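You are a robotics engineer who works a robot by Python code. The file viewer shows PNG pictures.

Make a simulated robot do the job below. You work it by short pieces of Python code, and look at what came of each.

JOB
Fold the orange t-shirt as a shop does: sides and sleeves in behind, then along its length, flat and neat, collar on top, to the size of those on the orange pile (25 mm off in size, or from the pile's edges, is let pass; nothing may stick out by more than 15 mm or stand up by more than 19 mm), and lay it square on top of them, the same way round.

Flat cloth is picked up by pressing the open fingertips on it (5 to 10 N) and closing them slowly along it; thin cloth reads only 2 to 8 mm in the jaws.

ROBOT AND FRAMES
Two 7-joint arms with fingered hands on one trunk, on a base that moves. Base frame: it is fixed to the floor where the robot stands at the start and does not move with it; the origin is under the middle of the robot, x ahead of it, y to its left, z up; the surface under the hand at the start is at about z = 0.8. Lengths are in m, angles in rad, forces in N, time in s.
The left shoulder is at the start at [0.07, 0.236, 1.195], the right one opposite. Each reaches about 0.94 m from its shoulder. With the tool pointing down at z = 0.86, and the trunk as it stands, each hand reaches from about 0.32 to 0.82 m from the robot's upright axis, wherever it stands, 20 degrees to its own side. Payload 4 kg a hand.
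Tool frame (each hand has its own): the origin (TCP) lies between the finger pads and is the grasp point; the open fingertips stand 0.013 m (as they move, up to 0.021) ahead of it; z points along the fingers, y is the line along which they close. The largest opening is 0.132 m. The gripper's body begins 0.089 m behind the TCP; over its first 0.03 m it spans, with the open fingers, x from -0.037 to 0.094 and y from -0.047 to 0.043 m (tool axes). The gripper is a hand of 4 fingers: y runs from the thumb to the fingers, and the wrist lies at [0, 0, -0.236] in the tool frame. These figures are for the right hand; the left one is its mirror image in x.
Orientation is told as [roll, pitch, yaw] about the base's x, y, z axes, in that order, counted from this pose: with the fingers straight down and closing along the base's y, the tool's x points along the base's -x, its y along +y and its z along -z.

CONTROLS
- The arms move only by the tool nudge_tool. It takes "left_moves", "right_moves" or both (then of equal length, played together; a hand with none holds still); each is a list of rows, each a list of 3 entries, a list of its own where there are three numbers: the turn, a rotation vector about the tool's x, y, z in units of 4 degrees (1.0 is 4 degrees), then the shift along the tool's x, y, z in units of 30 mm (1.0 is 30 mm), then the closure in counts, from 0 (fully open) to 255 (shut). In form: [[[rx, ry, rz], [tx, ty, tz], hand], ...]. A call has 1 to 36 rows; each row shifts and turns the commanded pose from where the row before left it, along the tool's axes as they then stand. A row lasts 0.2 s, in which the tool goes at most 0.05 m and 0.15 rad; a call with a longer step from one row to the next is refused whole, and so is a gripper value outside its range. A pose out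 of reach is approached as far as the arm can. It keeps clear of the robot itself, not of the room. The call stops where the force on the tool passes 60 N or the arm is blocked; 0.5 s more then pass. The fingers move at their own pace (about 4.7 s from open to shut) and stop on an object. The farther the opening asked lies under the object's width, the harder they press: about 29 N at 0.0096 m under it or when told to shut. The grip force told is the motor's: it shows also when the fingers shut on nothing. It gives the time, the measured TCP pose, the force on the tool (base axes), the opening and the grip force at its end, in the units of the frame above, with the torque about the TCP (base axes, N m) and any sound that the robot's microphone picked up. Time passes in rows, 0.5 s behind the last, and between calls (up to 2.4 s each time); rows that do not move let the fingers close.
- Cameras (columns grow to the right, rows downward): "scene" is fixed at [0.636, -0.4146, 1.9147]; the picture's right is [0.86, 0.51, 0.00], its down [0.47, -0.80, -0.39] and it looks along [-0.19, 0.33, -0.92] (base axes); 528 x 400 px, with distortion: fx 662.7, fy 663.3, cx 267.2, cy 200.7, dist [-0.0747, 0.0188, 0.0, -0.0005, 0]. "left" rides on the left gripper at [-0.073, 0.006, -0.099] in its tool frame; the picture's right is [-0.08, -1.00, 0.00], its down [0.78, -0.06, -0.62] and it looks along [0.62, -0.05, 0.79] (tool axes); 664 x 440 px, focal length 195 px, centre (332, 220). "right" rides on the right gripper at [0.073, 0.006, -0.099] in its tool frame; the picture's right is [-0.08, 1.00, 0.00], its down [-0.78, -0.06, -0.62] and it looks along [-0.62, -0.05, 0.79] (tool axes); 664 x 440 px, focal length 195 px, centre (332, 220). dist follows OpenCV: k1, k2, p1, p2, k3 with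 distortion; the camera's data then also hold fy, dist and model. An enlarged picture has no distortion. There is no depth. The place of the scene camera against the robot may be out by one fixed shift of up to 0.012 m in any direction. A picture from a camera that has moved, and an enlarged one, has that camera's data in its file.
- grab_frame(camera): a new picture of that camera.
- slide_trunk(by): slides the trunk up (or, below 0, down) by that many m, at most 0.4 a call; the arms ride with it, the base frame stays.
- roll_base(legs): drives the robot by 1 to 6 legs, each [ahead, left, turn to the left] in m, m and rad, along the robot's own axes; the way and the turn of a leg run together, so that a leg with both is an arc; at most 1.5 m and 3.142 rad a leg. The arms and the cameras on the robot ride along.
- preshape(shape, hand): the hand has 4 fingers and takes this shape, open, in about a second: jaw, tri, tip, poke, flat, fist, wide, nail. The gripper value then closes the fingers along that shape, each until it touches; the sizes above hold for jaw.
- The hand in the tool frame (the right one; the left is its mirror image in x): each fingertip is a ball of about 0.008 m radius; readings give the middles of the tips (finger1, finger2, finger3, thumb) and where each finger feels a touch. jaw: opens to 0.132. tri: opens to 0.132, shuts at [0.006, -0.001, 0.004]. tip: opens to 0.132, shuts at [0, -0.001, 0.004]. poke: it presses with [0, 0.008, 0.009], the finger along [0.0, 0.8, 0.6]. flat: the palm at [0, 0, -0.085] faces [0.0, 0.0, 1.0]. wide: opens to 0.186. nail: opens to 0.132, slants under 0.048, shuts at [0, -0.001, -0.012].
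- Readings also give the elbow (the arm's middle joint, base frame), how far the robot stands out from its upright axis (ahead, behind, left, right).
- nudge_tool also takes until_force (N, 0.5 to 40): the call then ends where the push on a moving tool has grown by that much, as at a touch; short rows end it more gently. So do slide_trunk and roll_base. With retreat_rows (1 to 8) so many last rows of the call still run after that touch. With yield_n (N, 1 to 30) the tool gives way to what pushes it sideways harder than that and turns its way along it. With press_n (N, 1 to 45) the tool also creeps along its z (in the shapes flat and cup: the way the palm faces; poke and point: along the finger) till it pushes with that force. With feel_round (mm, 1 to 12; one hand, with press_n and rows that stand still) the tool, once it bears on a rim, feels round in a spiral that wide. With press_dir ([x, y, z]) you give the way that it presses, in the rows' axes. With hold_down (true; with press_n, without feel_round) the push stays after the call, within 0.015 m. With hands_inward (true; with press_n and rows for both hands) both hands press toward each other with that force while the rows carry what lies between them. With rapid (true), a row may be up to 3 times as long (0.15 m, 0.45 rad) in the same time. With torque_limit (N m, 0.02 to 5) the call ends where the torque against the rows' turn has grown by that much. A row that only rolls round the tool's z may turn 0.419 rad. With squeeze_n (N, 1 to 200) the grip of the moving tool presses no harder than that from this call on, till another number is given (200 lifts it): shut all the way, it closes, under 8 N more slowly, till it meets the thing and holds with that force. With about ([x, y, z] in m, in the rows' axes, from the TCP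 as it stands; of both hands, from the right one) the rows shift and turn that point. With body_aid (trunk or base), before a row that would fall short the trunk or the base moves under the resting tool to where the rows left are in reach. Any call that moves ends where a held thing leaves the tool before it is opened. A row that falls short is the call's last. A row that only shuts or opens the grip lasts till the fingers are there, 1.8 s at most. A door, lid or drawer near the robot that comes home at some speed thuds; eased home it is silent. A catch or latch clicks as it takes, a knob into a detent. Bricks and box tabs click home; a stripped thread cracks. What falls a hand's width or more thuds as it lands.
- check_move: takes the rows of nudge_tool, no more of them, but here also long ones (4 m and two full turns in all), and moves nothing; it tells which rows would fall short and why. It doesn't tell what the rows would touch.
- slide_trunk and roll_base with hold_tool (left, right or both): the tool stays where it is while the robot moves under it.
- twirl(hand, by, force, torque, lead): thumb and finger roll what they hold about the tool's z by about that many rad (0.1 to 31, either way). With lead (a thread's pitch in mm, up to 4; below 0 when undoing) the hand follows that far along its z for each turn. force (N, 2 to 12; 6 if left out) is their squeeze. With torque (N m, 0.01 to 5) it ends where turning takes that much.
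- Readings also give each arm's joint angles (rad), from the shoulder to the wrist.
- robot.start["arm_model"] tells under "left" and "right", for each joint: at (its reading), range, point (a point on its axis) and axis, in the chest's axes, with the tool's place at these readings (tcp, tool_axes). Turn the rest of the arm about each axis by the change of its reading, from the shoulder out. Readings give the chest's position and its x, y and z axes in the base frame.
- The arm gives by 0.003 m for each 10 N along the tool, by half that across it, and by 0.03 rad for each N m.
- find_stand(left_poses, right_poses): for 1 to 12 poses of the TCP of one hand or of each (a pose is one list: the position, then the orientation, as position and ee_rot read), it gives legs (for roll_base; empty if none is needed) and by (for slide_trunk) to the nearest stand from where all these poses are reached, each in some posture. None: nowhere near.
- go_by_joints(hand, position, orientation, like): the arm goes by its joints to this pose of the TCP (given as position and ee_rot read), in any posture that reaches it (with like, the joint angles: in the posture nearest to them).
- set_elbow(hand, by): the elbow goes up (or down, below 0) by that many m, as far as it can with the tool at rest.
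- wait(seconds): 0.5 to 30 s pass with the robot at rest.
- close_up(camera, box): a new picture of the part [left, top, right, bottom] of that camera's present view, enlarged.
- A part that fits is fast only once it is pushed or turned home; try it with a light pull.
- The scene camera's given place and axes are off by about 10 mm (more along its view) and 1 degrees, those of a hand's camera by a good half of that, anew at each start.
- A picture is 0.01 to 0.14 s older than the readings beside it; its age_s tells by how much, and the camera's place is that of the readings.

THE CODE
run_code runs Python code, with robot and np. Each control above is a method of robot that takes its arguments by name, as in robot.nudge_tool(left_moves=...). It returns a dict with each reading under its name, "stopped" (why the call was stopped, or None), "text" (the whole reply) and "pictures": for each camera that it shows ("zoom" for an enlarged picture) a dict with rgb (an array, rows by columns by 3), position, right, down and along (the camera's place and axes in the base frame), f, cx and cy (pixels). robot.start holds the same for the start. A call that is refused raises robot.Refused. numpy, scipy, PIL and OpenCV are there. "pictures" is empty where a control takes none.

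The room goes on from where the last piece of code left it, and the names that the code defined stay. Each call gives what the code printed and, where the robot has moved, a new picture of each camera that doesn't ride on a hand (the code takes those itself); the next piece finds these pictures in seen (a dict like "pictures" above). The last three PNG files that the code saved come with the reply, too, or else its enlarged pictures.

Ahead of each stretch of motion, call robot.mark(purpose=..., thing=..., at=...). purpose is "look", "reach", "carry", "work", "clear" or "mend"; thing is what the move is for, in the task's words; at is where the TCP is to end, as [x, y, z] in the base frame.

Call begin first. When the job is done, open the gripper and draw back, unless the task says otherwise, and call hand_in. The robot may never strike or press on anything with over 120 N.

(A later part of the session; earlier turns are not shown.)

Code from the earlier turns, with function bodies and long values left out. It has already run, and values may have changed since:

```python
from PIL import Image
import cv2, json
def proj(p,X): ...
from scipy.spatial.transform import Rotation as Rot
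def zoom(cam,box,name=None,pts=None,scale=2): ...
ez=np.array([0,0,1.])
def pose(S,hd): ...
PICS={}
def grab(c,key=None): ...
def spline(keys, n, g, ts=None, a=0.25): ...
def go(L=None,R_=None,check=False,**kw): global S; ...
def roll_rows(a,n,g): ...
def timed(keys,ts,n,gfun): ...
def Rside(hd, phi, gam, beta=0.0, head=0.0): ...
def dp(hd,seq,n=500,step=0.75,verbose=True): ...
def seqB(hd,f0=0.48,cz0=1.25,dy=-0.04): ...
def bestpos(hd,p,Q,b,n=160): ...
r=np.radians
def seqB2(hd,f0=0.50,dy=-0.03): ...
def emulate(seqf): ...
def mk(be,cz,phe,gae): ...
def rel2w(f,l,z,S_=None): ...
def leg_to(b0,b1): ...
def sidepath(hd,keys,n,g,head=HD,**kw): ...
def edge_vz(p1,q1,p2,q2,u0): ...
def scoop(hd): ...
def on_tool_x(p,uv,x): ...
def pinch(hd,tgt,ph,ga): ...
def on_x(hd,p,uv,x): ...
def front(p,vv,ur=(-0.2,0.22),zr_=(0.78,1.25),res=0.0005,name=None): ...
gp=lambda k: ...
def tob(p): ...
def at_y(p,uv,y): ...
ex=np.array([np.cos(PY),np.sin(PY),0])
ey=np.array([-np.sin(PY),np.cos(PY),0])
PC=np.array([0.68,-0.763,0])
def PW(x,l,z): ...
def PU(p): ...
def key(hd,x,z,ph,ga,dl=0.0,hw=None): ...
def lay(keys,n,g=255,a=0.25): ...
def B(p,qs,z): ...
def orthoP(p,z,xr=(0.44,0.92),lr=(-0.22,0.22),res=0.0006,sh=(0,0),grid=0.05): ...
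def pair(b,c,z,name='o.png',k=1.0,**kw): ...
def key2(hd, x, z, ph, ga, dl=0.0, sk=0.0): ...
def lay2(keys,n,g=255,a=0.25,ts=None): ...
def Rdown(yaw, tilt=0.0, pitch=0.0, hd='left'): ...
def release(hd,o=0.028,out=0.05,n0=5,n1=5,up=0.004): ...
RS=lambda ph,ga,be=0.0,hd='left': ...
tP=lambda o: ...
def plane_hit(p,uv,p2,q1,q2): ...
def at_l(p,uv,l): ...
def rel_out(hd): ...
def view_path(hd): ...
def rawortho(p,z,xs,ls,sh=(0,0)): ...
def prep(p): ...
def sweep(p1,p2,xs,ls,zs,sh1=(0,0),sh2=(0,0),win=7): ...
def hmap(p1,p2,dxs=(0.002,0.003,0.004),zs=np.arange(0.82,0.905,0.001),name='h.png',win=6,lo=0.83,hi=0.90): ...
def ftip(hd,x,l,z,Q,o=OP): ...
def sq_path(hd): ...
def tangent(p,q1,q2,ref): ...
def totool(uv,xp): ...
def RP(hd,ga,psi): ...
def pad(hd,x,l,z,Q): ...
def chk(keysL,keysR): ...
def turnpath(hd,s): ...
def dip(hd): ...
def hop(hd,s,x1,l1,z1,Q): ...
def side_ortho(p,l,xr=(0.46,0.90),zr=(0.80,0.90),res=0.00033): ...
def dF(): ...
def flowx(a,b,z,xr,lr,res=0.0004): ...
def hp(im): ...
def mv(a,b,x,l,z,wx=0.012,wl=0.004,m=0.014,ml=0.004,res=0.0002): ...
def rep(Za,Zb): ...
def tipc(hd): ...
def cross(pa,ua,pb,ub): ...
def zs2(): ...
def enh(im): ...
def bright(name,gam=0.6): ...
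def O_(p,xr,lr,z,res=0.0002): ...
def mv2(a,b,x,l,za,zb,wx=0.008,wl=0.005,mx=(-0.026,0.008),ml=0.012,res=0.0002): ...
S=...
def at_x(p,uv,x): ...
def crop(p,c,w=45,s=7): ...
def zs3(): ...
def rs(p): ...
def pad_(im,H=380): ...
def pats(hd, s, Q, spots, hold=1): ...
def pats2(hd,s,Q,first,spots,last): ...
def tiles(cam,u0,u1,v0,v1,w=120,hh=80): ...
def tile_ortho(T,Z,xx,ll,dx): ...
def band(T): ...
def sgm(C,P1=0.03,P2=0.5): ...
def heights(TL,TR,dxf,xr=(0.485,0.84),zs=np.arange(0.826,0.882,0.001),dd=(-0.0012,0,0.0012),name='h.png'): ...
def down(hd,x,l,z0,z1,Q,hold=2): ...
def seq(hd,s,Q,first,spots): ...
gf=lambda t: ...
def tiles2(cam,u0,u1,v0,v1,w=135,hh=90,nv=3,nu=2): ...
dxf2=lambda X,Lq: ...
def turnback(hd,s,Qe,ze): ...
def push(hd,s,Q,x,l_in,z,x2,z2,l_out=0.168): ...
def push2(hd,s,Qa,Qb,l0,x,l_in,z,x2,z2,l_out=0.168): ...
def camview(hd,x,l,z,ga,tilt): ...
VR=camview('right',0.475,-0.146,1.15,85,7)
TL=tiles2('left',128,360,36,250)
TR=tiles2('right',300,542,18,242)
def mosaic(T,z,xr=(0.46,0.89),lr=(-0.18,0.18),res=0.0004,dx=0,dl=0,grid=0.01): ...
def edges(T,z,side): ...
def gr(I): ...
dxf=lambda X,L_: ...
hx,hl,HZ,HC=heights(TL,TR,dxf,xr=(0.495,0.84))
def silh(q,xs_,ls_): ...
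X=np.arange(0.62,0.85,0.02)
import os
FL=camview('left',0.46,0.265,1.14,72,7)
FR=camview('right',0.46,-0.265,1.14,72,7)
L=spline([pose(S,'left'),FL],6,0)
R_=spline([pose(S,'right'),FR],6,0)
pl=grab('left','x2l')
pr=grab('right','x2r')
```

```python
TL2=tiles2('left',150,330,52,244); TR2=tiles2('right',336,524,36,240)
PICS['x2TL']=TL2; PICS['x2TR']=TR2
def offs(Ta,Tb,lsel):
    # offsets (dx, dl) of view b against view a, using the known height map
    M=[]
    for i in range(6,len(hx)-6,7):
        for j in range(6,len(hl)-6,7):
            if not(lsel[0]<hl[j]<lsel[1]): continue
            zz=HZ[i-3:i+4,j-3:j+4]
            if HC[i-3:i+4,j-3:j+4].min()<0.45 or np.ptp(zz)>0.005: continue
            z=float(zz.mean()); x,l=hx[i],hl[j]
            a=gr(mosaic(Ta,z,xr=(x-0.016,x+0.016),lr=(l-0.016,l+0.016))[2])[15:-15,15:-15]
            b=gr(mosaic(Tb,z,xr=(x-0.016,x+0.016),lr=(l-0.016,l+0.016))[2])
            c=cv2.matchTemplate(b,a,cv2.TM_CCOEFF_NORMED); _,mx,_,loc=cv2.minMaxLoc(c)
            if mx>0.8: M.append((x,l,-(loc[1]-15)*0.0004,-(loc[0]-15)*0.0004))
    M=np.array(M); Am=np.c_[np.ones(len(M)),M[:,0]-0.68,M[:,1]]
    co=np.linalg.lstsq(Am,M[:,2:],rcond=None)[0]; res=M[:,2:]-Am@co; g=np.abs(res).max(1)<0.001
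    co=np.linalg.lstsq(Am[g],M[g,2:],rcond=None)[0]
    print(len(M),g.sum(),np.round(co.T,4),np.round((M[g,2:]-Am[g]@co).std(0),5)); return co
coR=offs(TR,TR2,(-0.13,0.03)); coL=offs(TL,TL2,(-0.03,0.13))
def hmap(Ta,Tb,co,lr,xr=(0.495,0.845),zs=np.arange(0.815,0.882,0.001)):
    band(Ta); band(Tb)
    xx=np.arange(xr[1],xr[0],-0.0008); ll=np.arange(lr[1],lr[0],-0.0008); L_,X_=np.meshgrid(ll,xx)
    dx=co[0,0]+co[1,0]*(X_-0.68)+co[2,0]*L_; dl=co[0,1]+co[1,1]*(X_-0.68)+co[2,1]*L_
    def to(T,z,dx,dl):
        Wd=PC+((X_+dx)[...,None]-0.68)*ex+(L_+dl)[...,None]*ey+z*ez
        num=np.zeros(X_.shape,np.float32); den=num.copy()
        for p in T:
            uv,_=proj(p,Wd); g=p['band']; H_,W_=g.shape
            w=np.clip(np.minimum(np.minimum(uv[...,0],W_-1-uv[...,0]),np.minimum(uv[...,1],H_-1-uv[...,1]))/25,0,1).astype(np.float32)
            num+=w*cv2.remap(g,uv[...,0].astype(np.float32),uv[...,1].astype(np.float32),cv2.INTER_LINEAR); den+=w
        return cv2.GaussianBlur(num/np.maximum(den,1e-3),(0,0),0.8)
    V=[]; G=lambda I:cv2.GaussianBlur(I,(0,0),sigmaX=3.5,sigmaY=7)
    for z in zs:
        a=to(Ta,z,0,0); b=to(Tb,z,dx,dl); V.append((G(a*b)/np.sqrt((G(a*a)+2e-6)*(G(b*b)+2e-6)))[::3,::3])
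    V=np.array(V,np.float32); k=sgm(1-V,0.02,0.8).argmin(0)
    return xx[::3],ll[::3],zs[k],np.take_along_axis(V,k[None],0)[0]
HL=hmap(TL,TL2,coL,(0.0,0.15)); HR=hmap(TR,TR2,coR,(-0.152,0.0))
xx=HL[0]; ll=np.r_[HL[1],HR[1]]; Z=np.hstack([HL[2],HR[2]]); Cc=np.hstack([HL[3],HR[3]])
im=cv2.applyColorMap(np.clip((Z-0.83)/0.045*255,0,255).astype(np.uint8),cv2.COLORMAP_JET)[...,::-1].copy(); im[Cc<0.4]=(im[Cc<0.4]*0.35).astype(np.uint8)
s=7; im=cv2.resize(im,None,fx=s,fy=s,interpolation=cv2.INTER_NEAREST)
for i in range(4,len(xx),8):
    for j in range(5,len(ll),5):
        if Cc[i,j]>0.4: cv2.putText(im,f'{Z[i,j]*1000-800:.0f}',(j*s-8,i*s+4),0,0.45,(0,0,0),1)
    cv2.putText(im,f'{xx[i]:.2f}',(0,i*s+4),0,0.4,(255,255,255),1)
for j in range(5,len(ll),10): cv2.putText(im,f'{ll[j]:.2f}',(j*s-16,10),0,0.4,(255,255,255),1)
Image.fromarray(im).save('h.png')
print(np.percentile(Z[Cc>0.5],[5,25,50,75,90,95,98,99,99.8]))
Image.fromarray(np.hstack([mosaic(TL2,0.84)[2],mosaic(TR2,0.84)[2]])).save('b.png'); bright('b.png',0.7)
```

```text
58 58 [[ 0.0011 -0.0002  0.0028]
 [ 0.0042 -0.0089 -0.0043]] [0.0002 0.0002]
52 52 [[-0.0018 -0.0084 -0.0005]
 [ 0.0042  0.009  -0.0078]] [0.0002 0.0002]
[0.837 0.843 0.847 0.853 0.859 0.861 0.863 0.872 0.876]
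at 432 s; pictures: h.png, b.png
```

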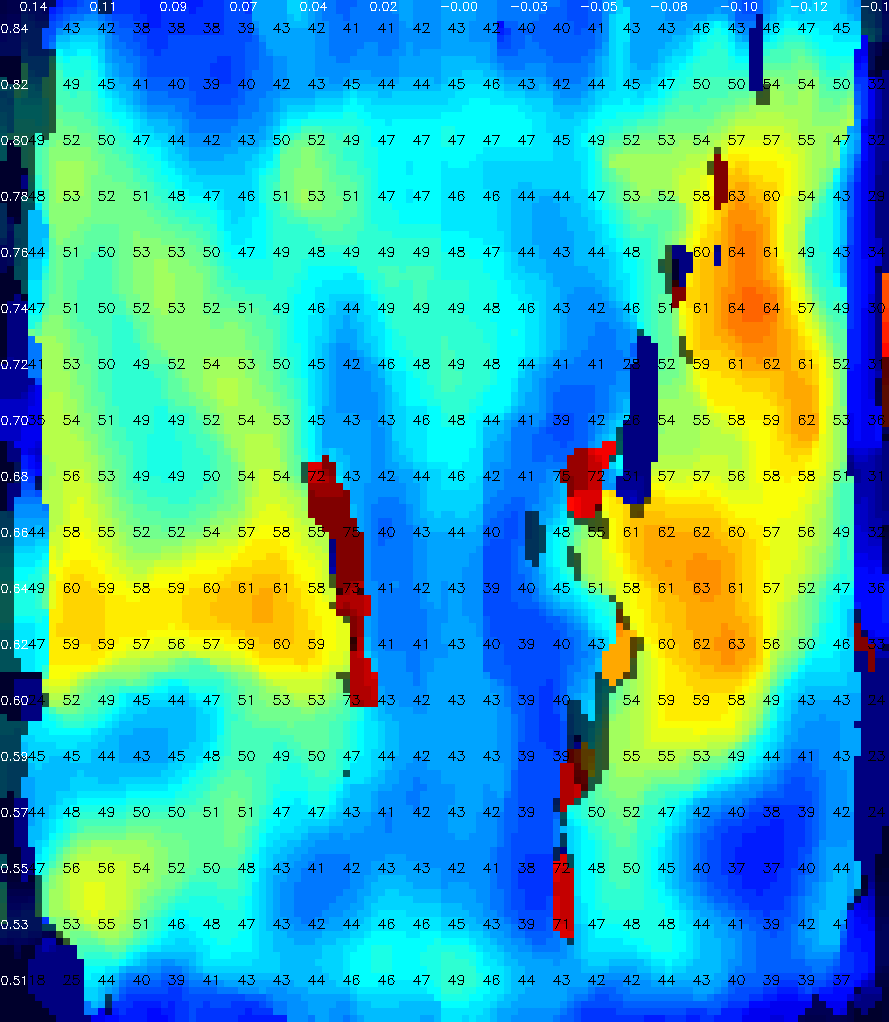

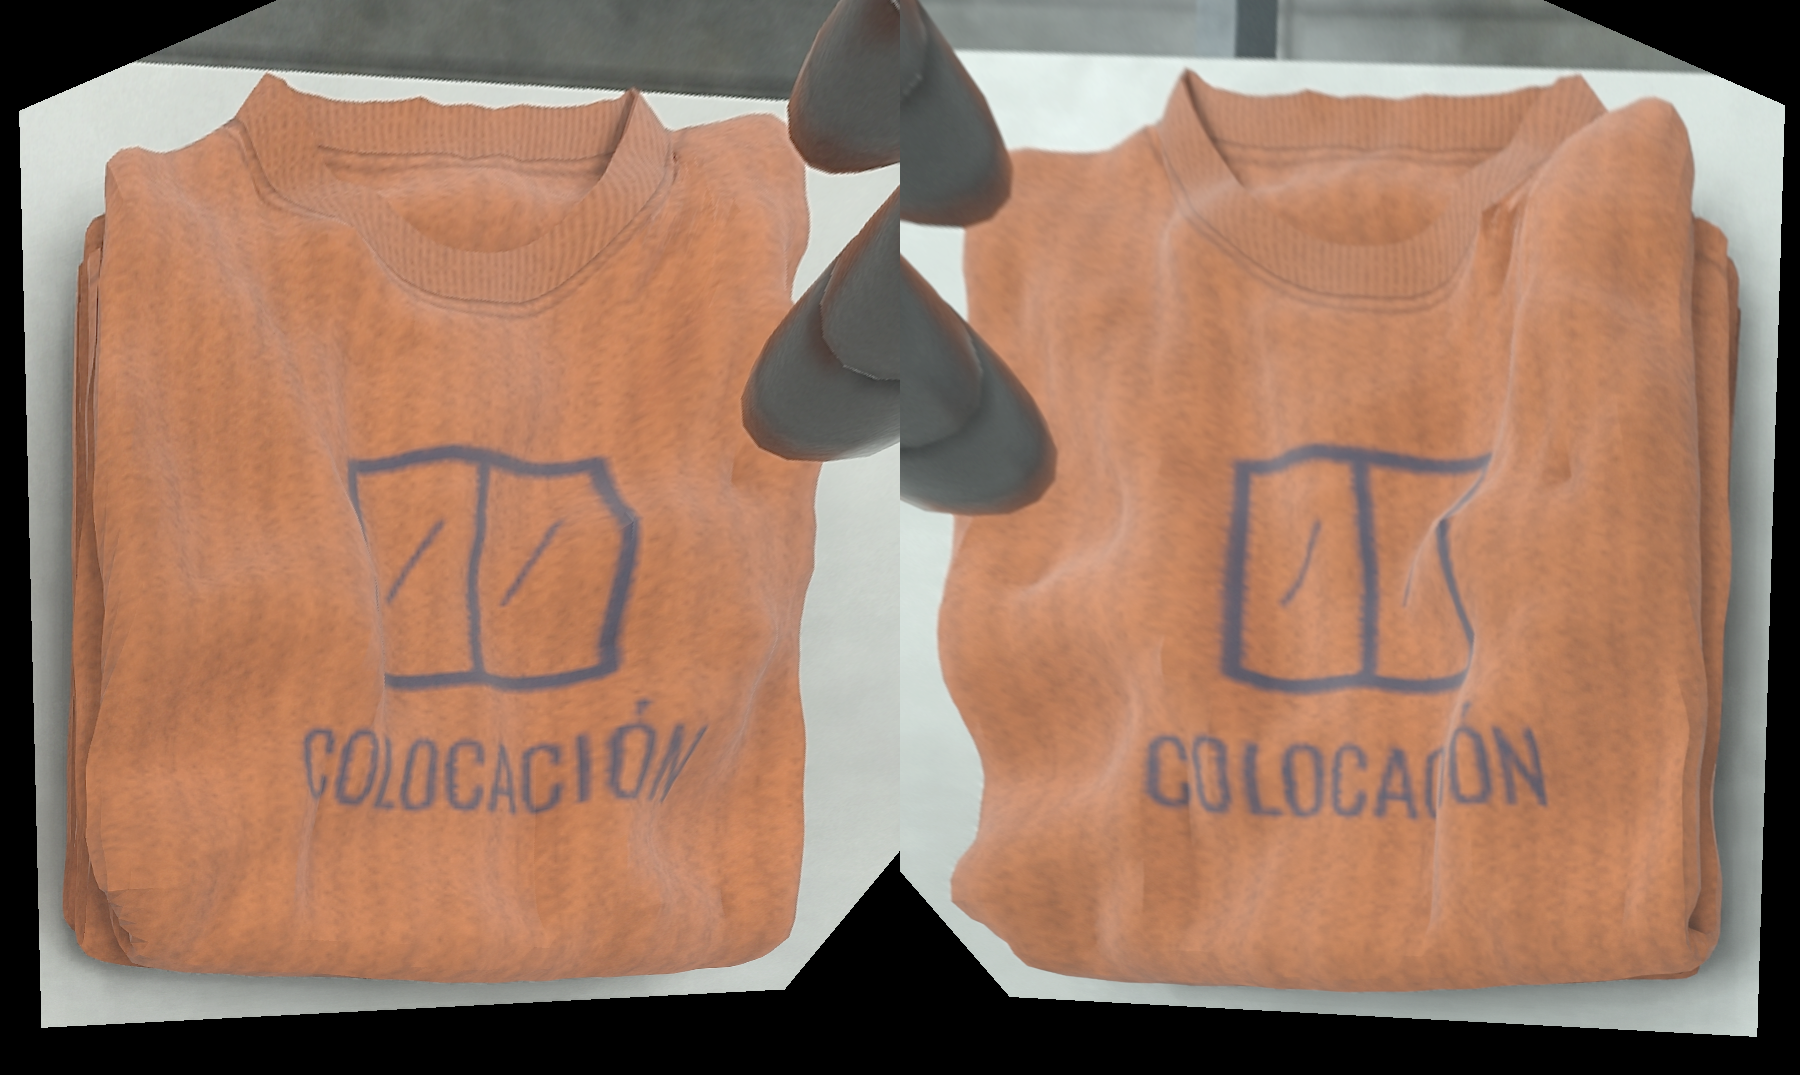

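```python
PICS['H2']=(xx,ll,Z,Cc)
QP=Rot.from_rotvec([0,0,r(22)]).as_matrix()@RS(0,86,0,'right')
ft=lambda x,l,z:ftip('right',x,l,z,QP,0.132)
print(np.round([PU(ft(0.737,-0.112,0.849)[0]+QP@np.array(t)) for t in ([0.023,0.074,0.005],[0,0.074,0.005],[-0.023,0.074,0.005],[0,-0.076,0.004])],3))
A_=spline([pose(S,'right'),ft(0.70,-0.125,0.94),ft(0.736,-0.114,0.878)],11,0)
go(None,A_,check=True)
```

```text
[[ 0.716 -0.121  0.849]
 [ 0.737 -0.112  0.849]
 [ 0.758 -0.103  0.849]
 [ 0.793 -0.251  0.84 ]]
[(np.float64(0.037), np.float64(0.073))]
every row is in reach
at 432 s; pictures: scene
```

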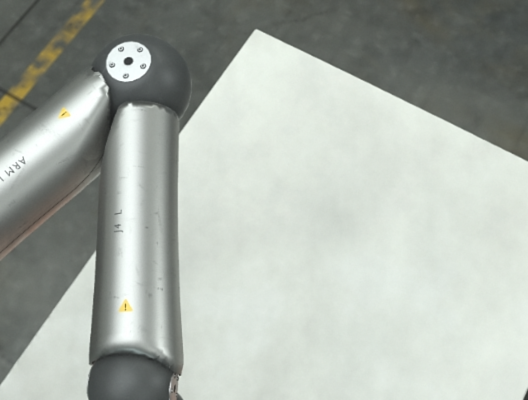

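```python
A_=spline([pose(S,'right'),ft(0.70,-0.125,0.94),ft(0.736,-0.114,0.878)],11,0)
A_+=[(*ft(*t),0) for t in [(0.736,-0.1135,0.869),(0.736,-0.112,0.861),(0.736,-0.110,0.854),(0.736,-0.108,0.850),(0.736,-0.107,0.849)]]
robot.mark(purpose='work',thing='orange t-shirt, press the right shoulder flat',at=[float(v) for v in A_[-1][0]])
go(None,A_)
print(tipc('right')); print([l for l in S['text'].split('\n') if 'touch' in l.lower()])
pr=grab('right','y1r'); zl=zoom('left',[160,90,310,240],'z.png')
Image.fromarray(cv2.resize(pr['rgb'],None,fx=2,fy=2,interpolation=cv2.INTER_CUBIC)).save('a.png')
```

```text
t 436.0 stopped None base [0.1778, -0.7648, 0.012] chest [0.1842, -0.7604, 1.3447]
  left uv [ 0.0005 -0.5237  1.0535] {'position': [0.5416, -0.5235, 1.0535], 'ee_rot': [0.312, 0.126, -3.128], 'wrist_force': [0.0, 0.0, -0.2], 'opening': 0.1319, 'grip_force': 0.0, 'joint angles': [1.885, 1.354, -1.887, 2.501, -1.176, 0.047, 1.133]}
  right uv [ 0.2359 -0.9314  0.849 ] {'position': [0.7651, -0.9378, 0.849], 'ee_rot': [0.072, -0.002, 0.398], 'wrist_force': [-0.1, -0.1, 0.6], 'opening': 0.1317, 'grip_force': 0.1, 'joint angles': [1.513, 0.429, -2.112, 1.292, -0.97, 0.155, 0.522]}
  extra {"right joints allow a turn about the tool's z of": [2.793, -3.665]}
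[[ 0.7137 -0.116   0.8487]
 [ 0.7357 -0.1067  0.8487]
 [ 0.7562 -0.0988  0.8498]
 [ 0.7916 -0.2457  0.8394]]
[]
at 436 s; pictures: scene, z.png, a.png
```

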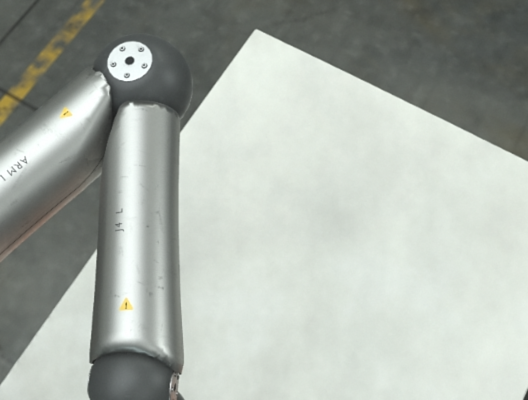

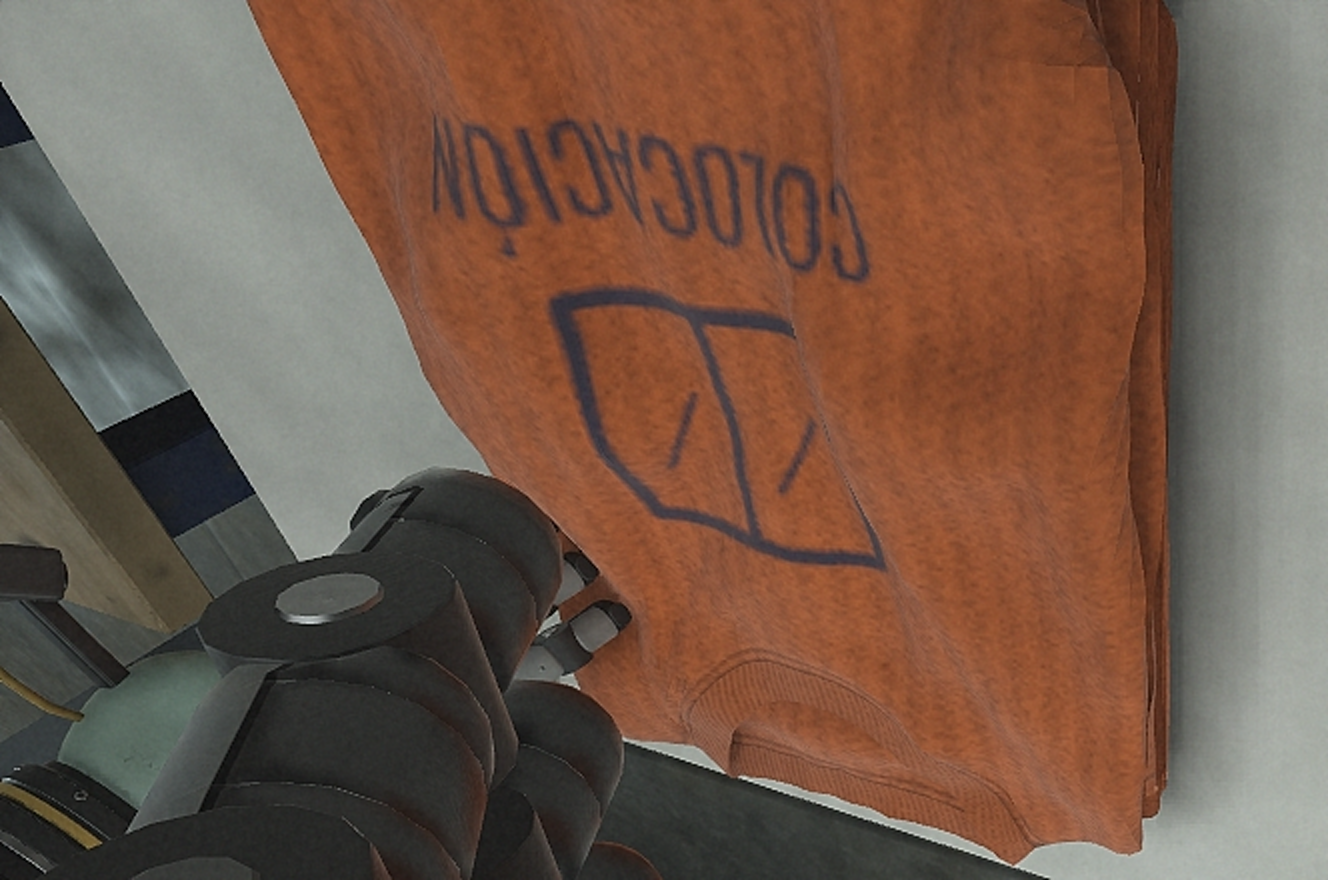

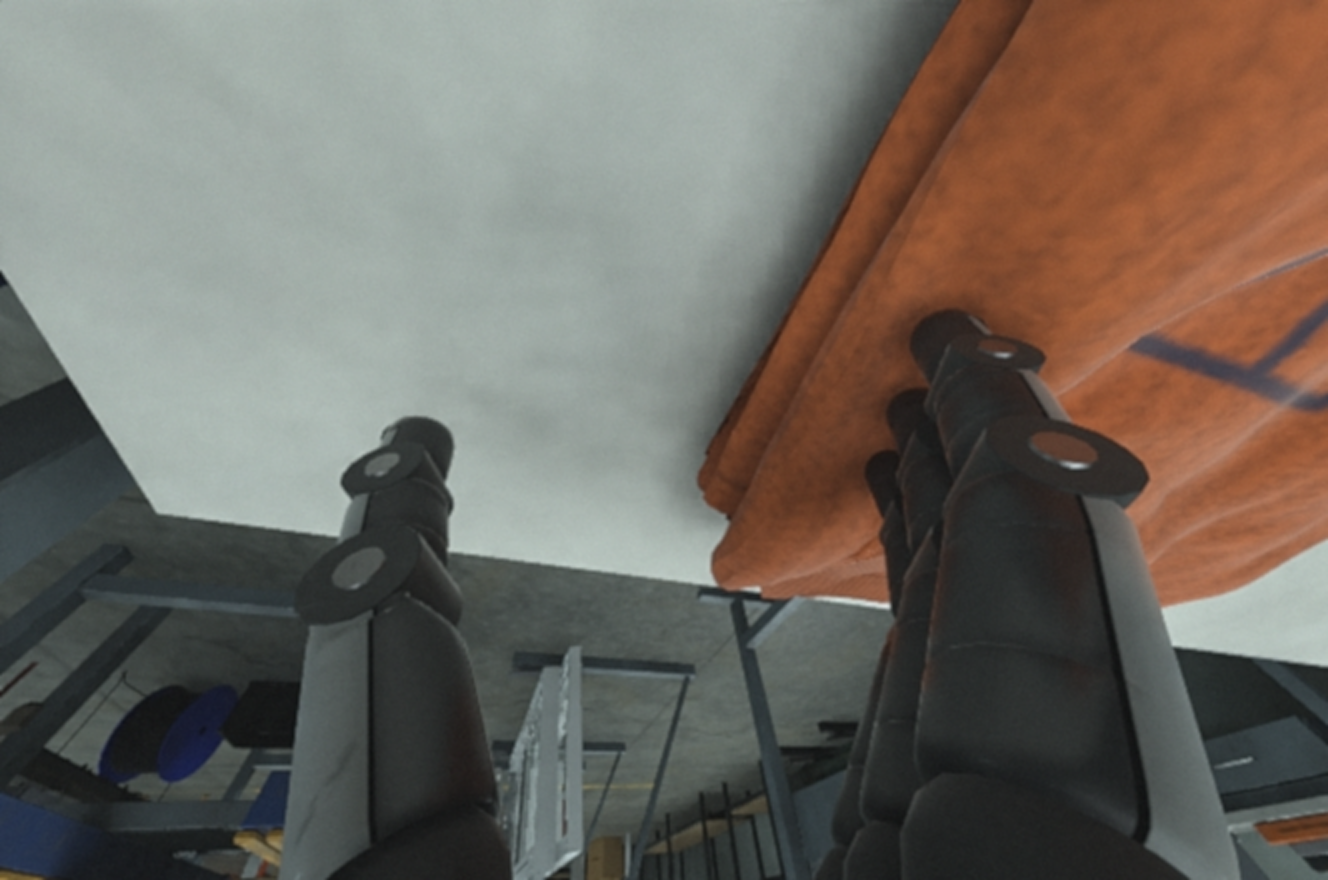

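```python
seq=[(0.736,-0.107,0.853),(0.736,-0.107,0.862),(0.733,-0.107,0.875),(0.718,-0.105,0.886),(0.690,-0.101,0.891),(0.660,-0.097,0.888),(0.643,-0.094,0.879),(0.640,-0.093,0.869),(0.640,-0.092,0.860),(0.640,-0.090,0.853),(0.640,-0.088,0.849),(0.640,-0.087,0.848),(0.640,-0.087,0.848),(0.640,-0.087,0.853),(0.640,-0.087,0.863),(0.639,-0.087,0.878)]
A_=[(*ft(*t),0) for t in seq]
robot.mark(purpose='work',thing='orange t-shirt, press the right side flat',at=[float(v) for v in A_[-1][0]])
go(None,A_)
B_=spline([pose(S,'right'),VR],9,0)
robot.mark(purpose='clear',thing='orange t-shirt',at=[float(v) for v in VR[0]])
go(None,B_)
TR3=tiles2('right',300,542,18,242); TL3=tiles2('left',150,330,52,244); PICS['x3TR']=TR3; PICS['x3TL']=TL3
print(edges(TR3,0.83,-1))
Image.fromarray(np.hstack([mosaic(TR,0.84)[2],mosaic(TR3,0.84)[2]])).save('b.png'); bright('b.png',0.8)
Image.fromarray(np.hstack([mosaic(TL2,0.85)[2],mosaic(TL3,0.85)[2]])).save('a.png'); bright('a.png',0.8)
```

```text
t 439.8 stopped None base [0.1778, -0.7648, 0.012] chest [0.1837, -0.7603, 1.345]
  left uv [ 0.0004 -0.5236  1.0539] {'position': [0.5415, -0.5234, 1.0539], 'ee_rot': [0.312, 0.127, -3.126], 'wrist_force': [-0.1, 0.0, -0.1], 'opening': 0.1319, 'grip_force': 0.0, 'joint angles': [1.885, 1.354, -1.887, 2.499, -1.175, 0.047, 1.133]}
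  right uv [ 0.139  -0.9152  0.8788] {'position': [0.6687, -0.9188, 0.8788], 'ee_rot': [0.067, 0.005, 0.396], 'wrist_force': [0.2, 0.0, -0.4], 'opening': 0.1319, 'grip_force': 0.1, 'joint angles': [1.574, 0.569, -2.08, 1.745, -1.025, -0.033, 0.766]}
  extra {"right joints allow a turn about the tool's z of": [2.443, -3.84]}
t 442.1 stopped None base [0.1778, -0.7648, 0.012] chest [0.1831, -0.7603, 1.3448]
  left uv [ 0.0007 -0.5236  1.0536] {'position': [0.5418, -0.5234, 1.0536], 'ee_rot': [0.312, 0.127, -3.128], 'wrist_force': [-0.1, 0.0, 0.0], 'opening': 0.1319, 'grip_force': 0.0, 'joint angles': [1.908, 1.351, -1.915, 2.498, -1.168, 0.047, 1.133]}
  right uv [ 0.0309 -0.9074  1.0596] {'position': [0.5609, -0.9079, 1.0596], 'ee_rot': [0.092, -0.122, 0.012], 'wrist_force': [-0.1, 0.2, -0.3], 'opening': 0.1317, 'grip_force': 0.1, 'joint angles': [1.948, 0.766, -1.895, 2.463, -1.246, -0.009, 1.665]}
  extra {"right joints allow a turn about the tool's z of": [1.222, -4.538]}
[(np.float64(0.51), -0.144), (np.float64(0.53), -0.1456), (np.float64(0.55), -0.1448), (np.float64(0.57), -0.144), (np.float64(0.59), -0.1448), (np.float64(0.61), -0.1468), (np.float64(0.63), -0.148), (np.float64(0.65), -0.1488), (np.float64(0.67), -0.1496), (np.float64(0.69), -0.1484), (np.float64(0.71), -0.148), (np.float64(0.73), -0.1484), (np.float64(0.75), -0.1484), (np.float64(0.77), -0.1488), (np.float64(0.79), -0.148), (np.float64(0.81), -0.1476), (np.float64(0.83), -0.1408)]
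at 442 s; pictures: scene, b.png, a.png
```

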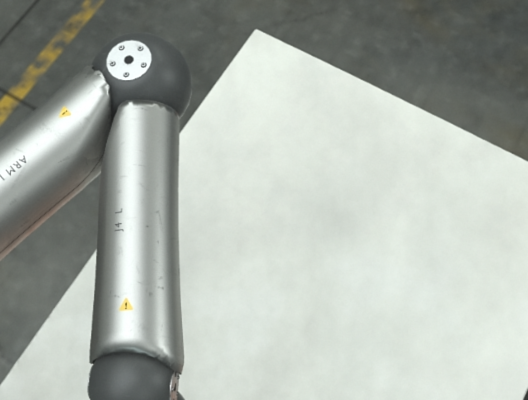

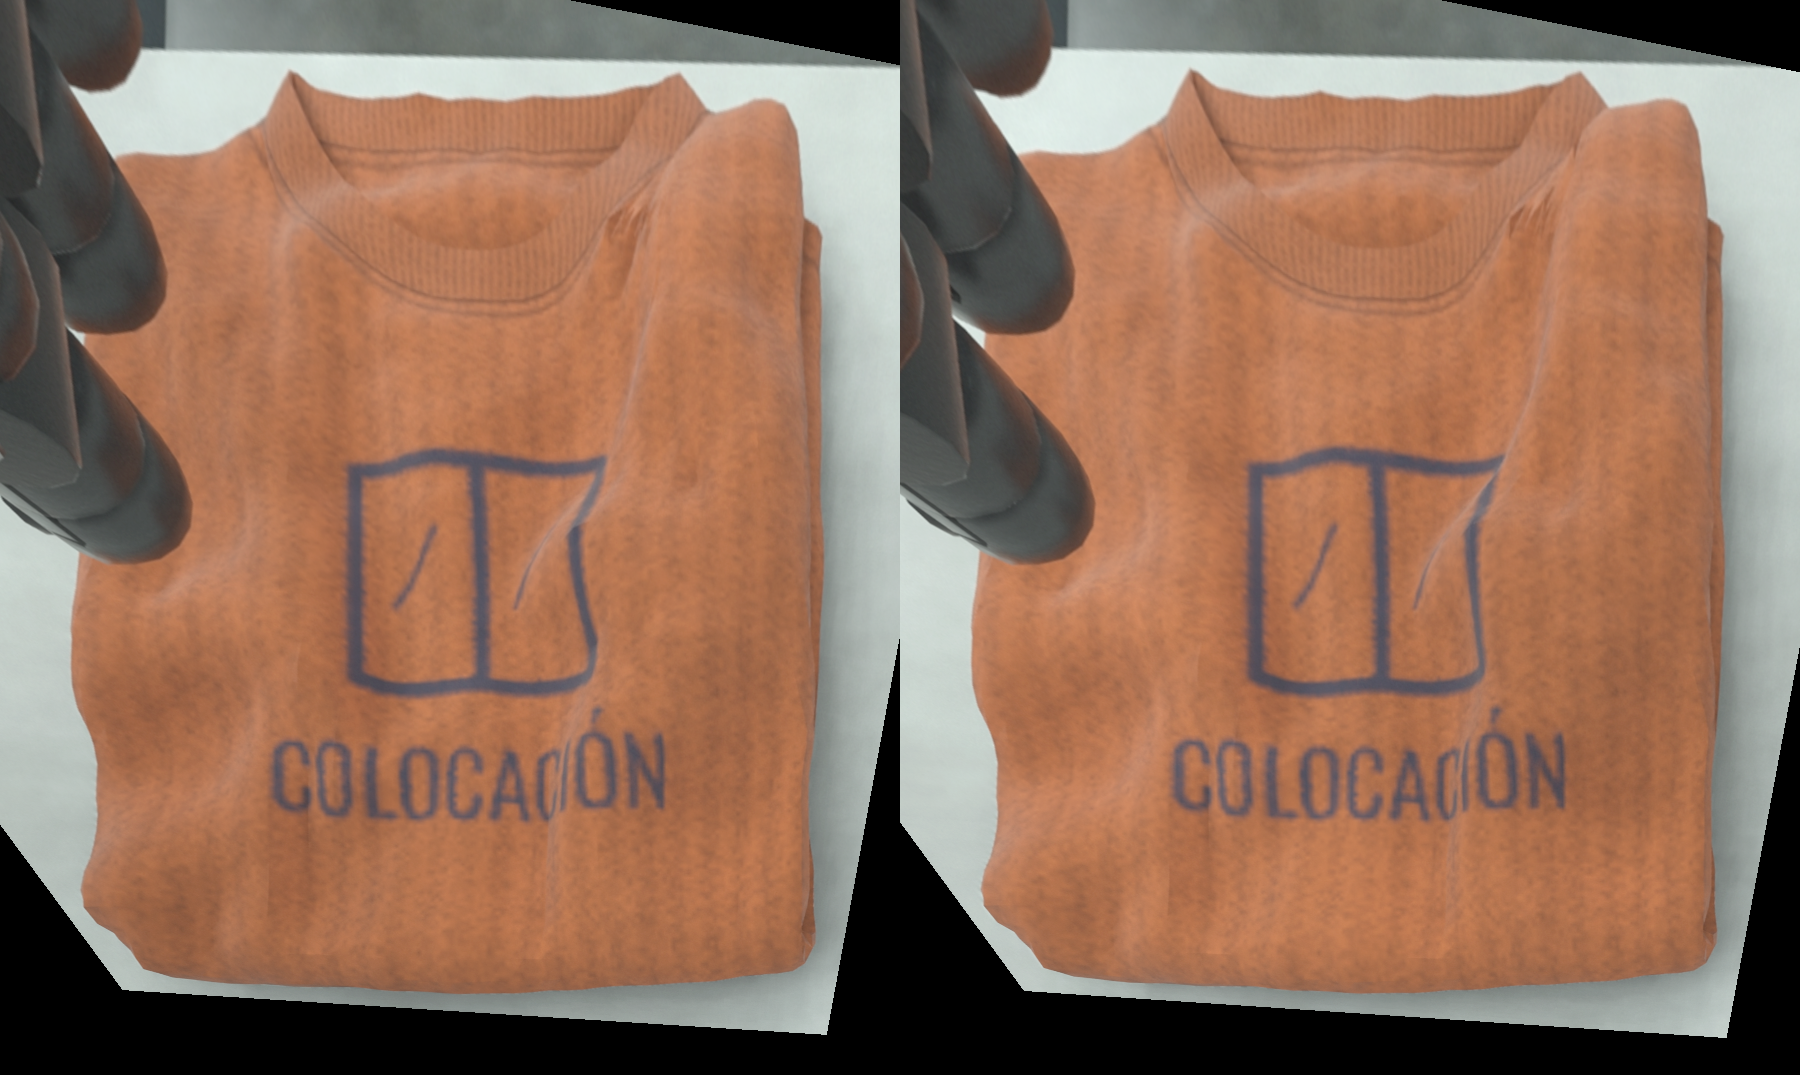

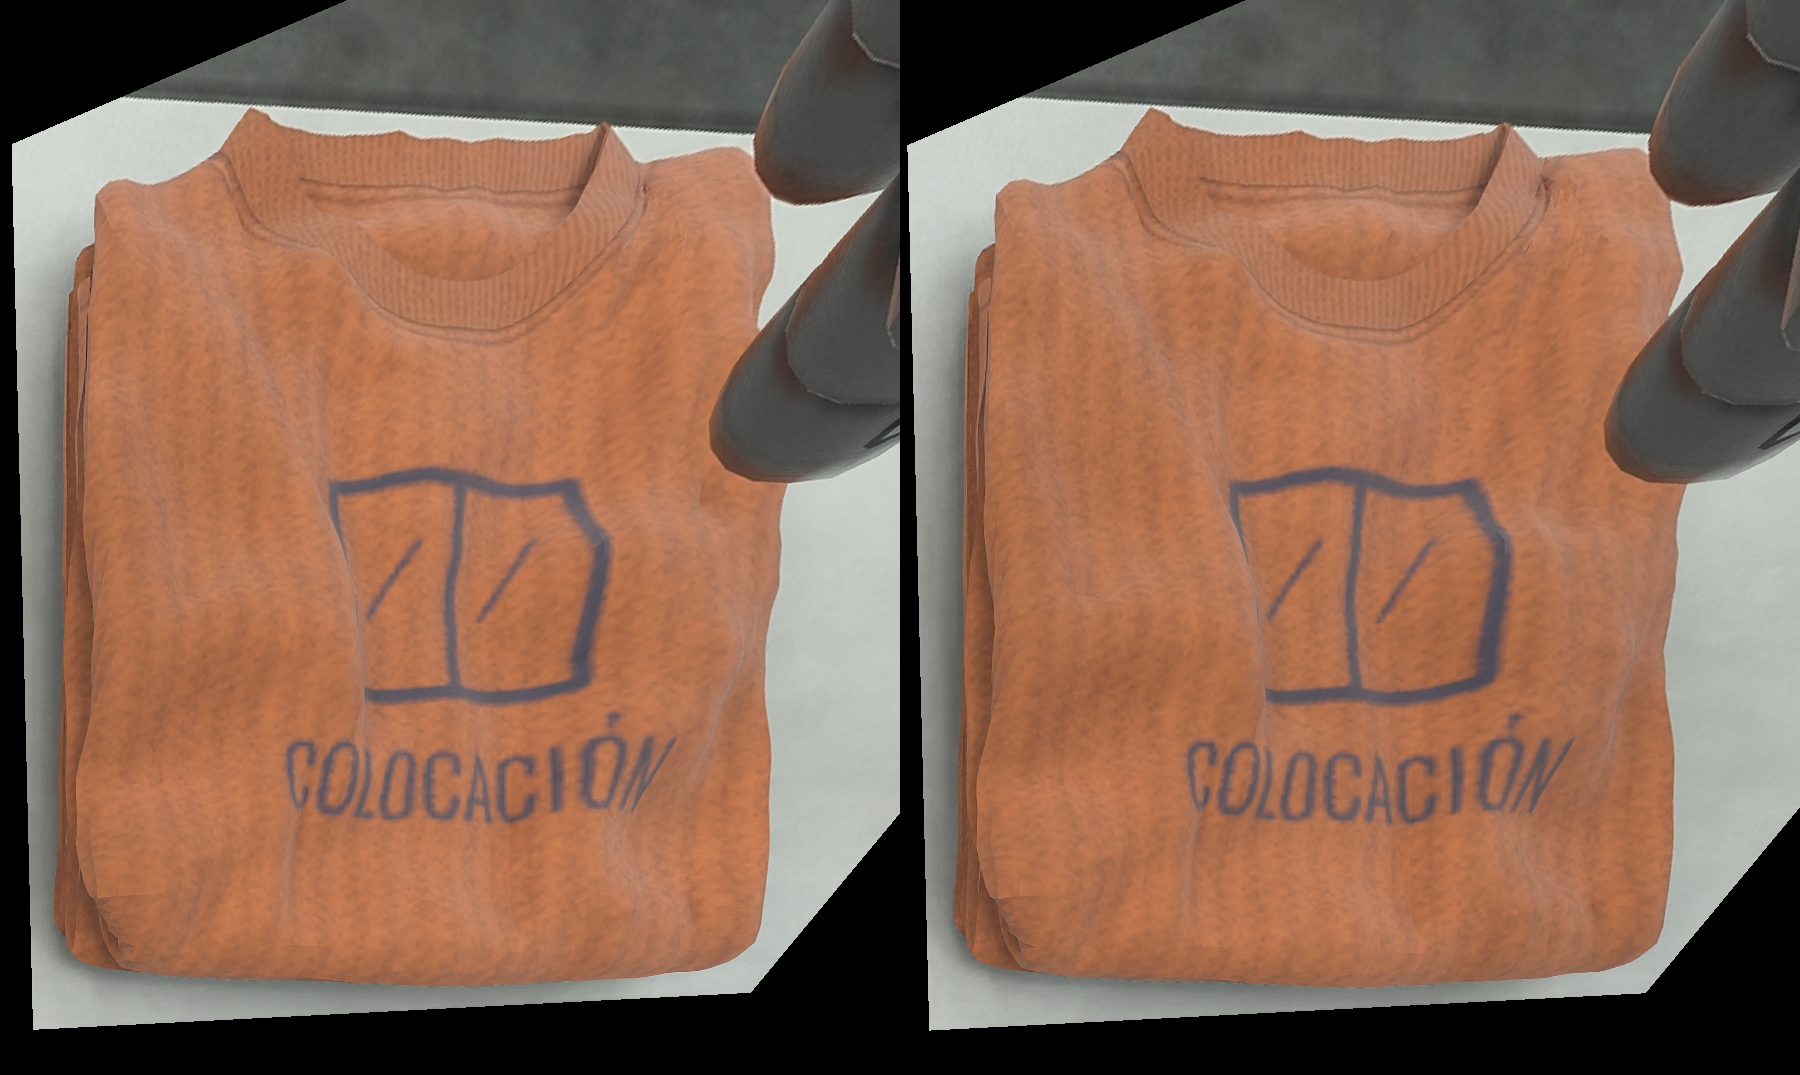

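```python
robot.mark(purpose='clear',thing='orange t-shirt',at=[float(v) for v in FR[0]])
go(None,spline([pose(S,'right'),FR],6,0))
TR4=tiles2('right',336,524,36,240); PICS['x4TR']=TR4
def offs2(Ta,Tb,lsel,xsel=(0.5,0.84)):
    M=[]
    for i in range(6,len(hx)-6,6):
        for j in range(6,len(hl)-6,6):
            x,l=hx[i],hl[j]
            if not(lsel[0]<l<lsel[1] or (x<0.575 and -0.13<l<lsel[1])): continue
            zz=HZ[i-3:i+4,j-3:j+4]
            if HC[i-3:i+4,j-3:j+4].min()<0.45 or np.ptp(zz)>0.005: continue
            z=float(zz.mean())
            a=gr(mosaic(Ta,z,xr=(x-0.016,x+0.016),lr=(l-0.016,l+0.016))[2])[15:-15,15:-15]
            b=gr(mosaic(Tb,z,xr=(x-0.016,x+0.016),lr=(l-0.016,l+0.016))[2])
            c=cv2.matchTemplate(b,a,cv2.TM_CCOEFF_NORMED); _,mx,_,loc=cv2.minMaxLoc(c)
            if mx>0.8: M.append((x,l,-(loc[1]-15)*0.0004,-(loc[0]-15)*0.0004))
    M=np.array(M); Am=np.c_[np.ones(len(M)),M[:,0]-0.68,M[:,1]]
    co=np.linalg.lstsq(Am,M[:,2:],rcond=None)[0]; print(len(M),np.round(co.T,4),np.round((M[:,2:]-Am@co).std(0),5)); return co
coR2=offs2(TR3,TR4,(-0.04,0.03)); coR1=offs2(TR,TR2,(-0.04,0.03))
HR1=hmap(TR,TR2,coR1,(-0.152,0.0)); HR2=hmap(TR3,TR4,coR2,(-0.152,0.0))
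def hpic(xx,ll,Z,Cc,s=7):
    im=cv2.applyColorMap(np.clip((Z-0.83)/0.045*255,0,255).astype(np.uint8),cv2.COLORMAP_JET)[...,::-1].copy(); im[Cc<0.4]=(im[Cc<0.4]*0.35).astype(np.uint8)
    im=cv2.resize(im,None,fx=s,fy=s,interpolation=cv2.INTER_NEAREST)
    for i in range(4,len(xx),6):
        for j in range(8,len(ll),4):
            if Cc[i,j]>0.4: cv2.putText(im,f'{Z[i,j]*1000-800:.0f}',(j*s-8,i*s+4),0,0.42,(0,0,0),1)
        cv2.putText(im,f'{xx[i]:.2f}',(0,i*s+4),0,0.4,(255,255,255),1)
    for j in range(8,len(ll),8): cv2.putText(im,f'{ll[j]:.2f}',(j*s-16,10),0,0.4,(255,255,255),1)
    return im
Image.fromarray(np.hstack([hpic(*HR1),hpic(*HR2)])).save('h.png')
```

```text
t 443.8 stopped None base [0.1778, -0.7648, 0.012] chest [0.1828, -0.7613, 1.3448]
  left uv [ 0.0008 -0.5242  1.0536] {'position': [0.5419, -0.524, 1.0536], 'ee_rot': [0.311, 0.126, -3.126], 'wrist_force': [-0.2, 0.0, -0.2], 'opening': 0.1319, 'grip_force': 0.0, 'joint angles': [1.906, 1.349, -1.915, 2.494, -1.168, 0.047, 1.131]}
  right uv [ 0.0208 -1.0052  1.0534] {'position': [0.548, -1.0054, 1.0534], 'ee_rot': [0.316, -0.122, 0.009], 'wrist_force': [0.7, 0.2, -0.1], 'opening': 0.1317, 'grip_force': 0.1, 'joint angles': [1.913, 1.396, -1.918, 2.471, -1.183, 0.072, 1.065]}
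  extra {"right joints allow a turn about the tool's z of": [1.92, -4.014]}
74 [[ 0.0006 -0.0015  0.0031]
 [ 0.0044 -0.0087 -0.0056]] [0.0002 0.0003]
72 [[ 0.0012 -0.0002  0.0037]
 [ 0.0042 -0.0088 -0.0051]] [0.0001 0.0003]
at 444 s; pictures: scene, h.png
```

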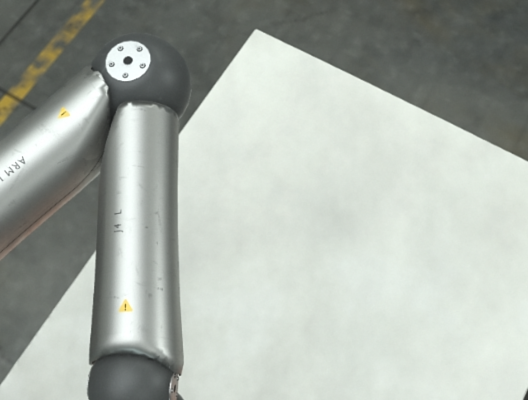

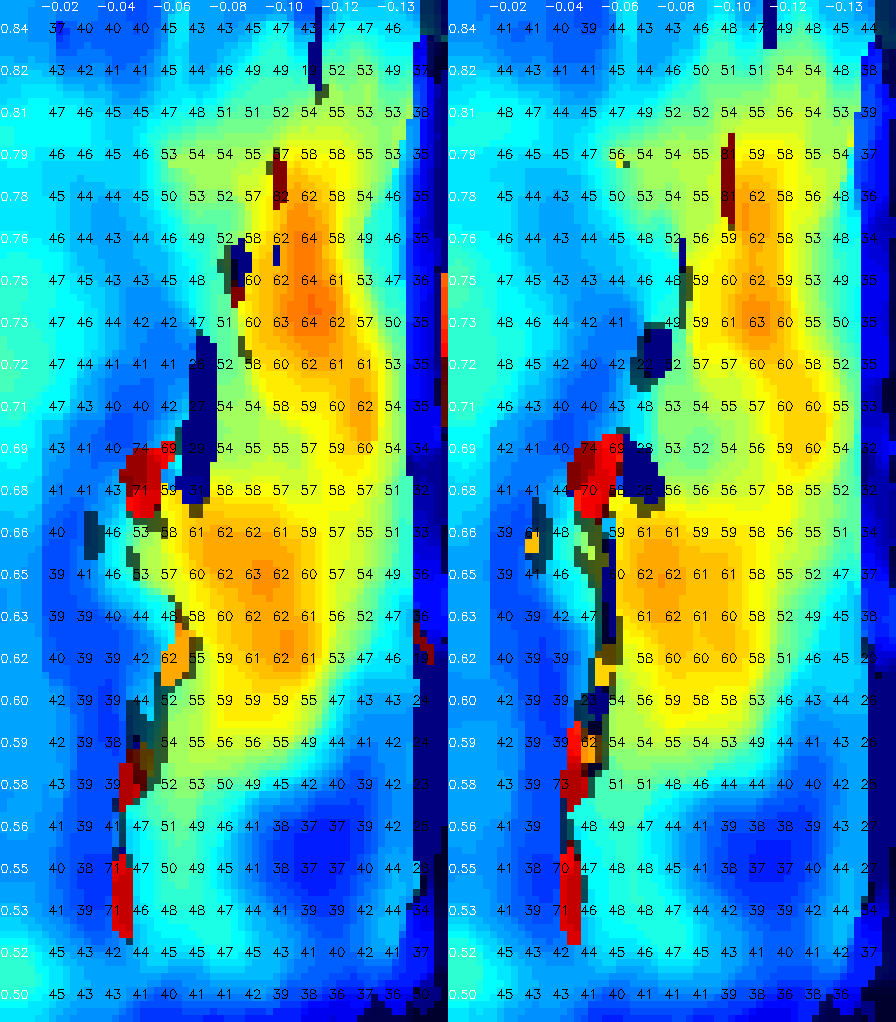

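Request:
hand_in()

```text
Handed in.
```

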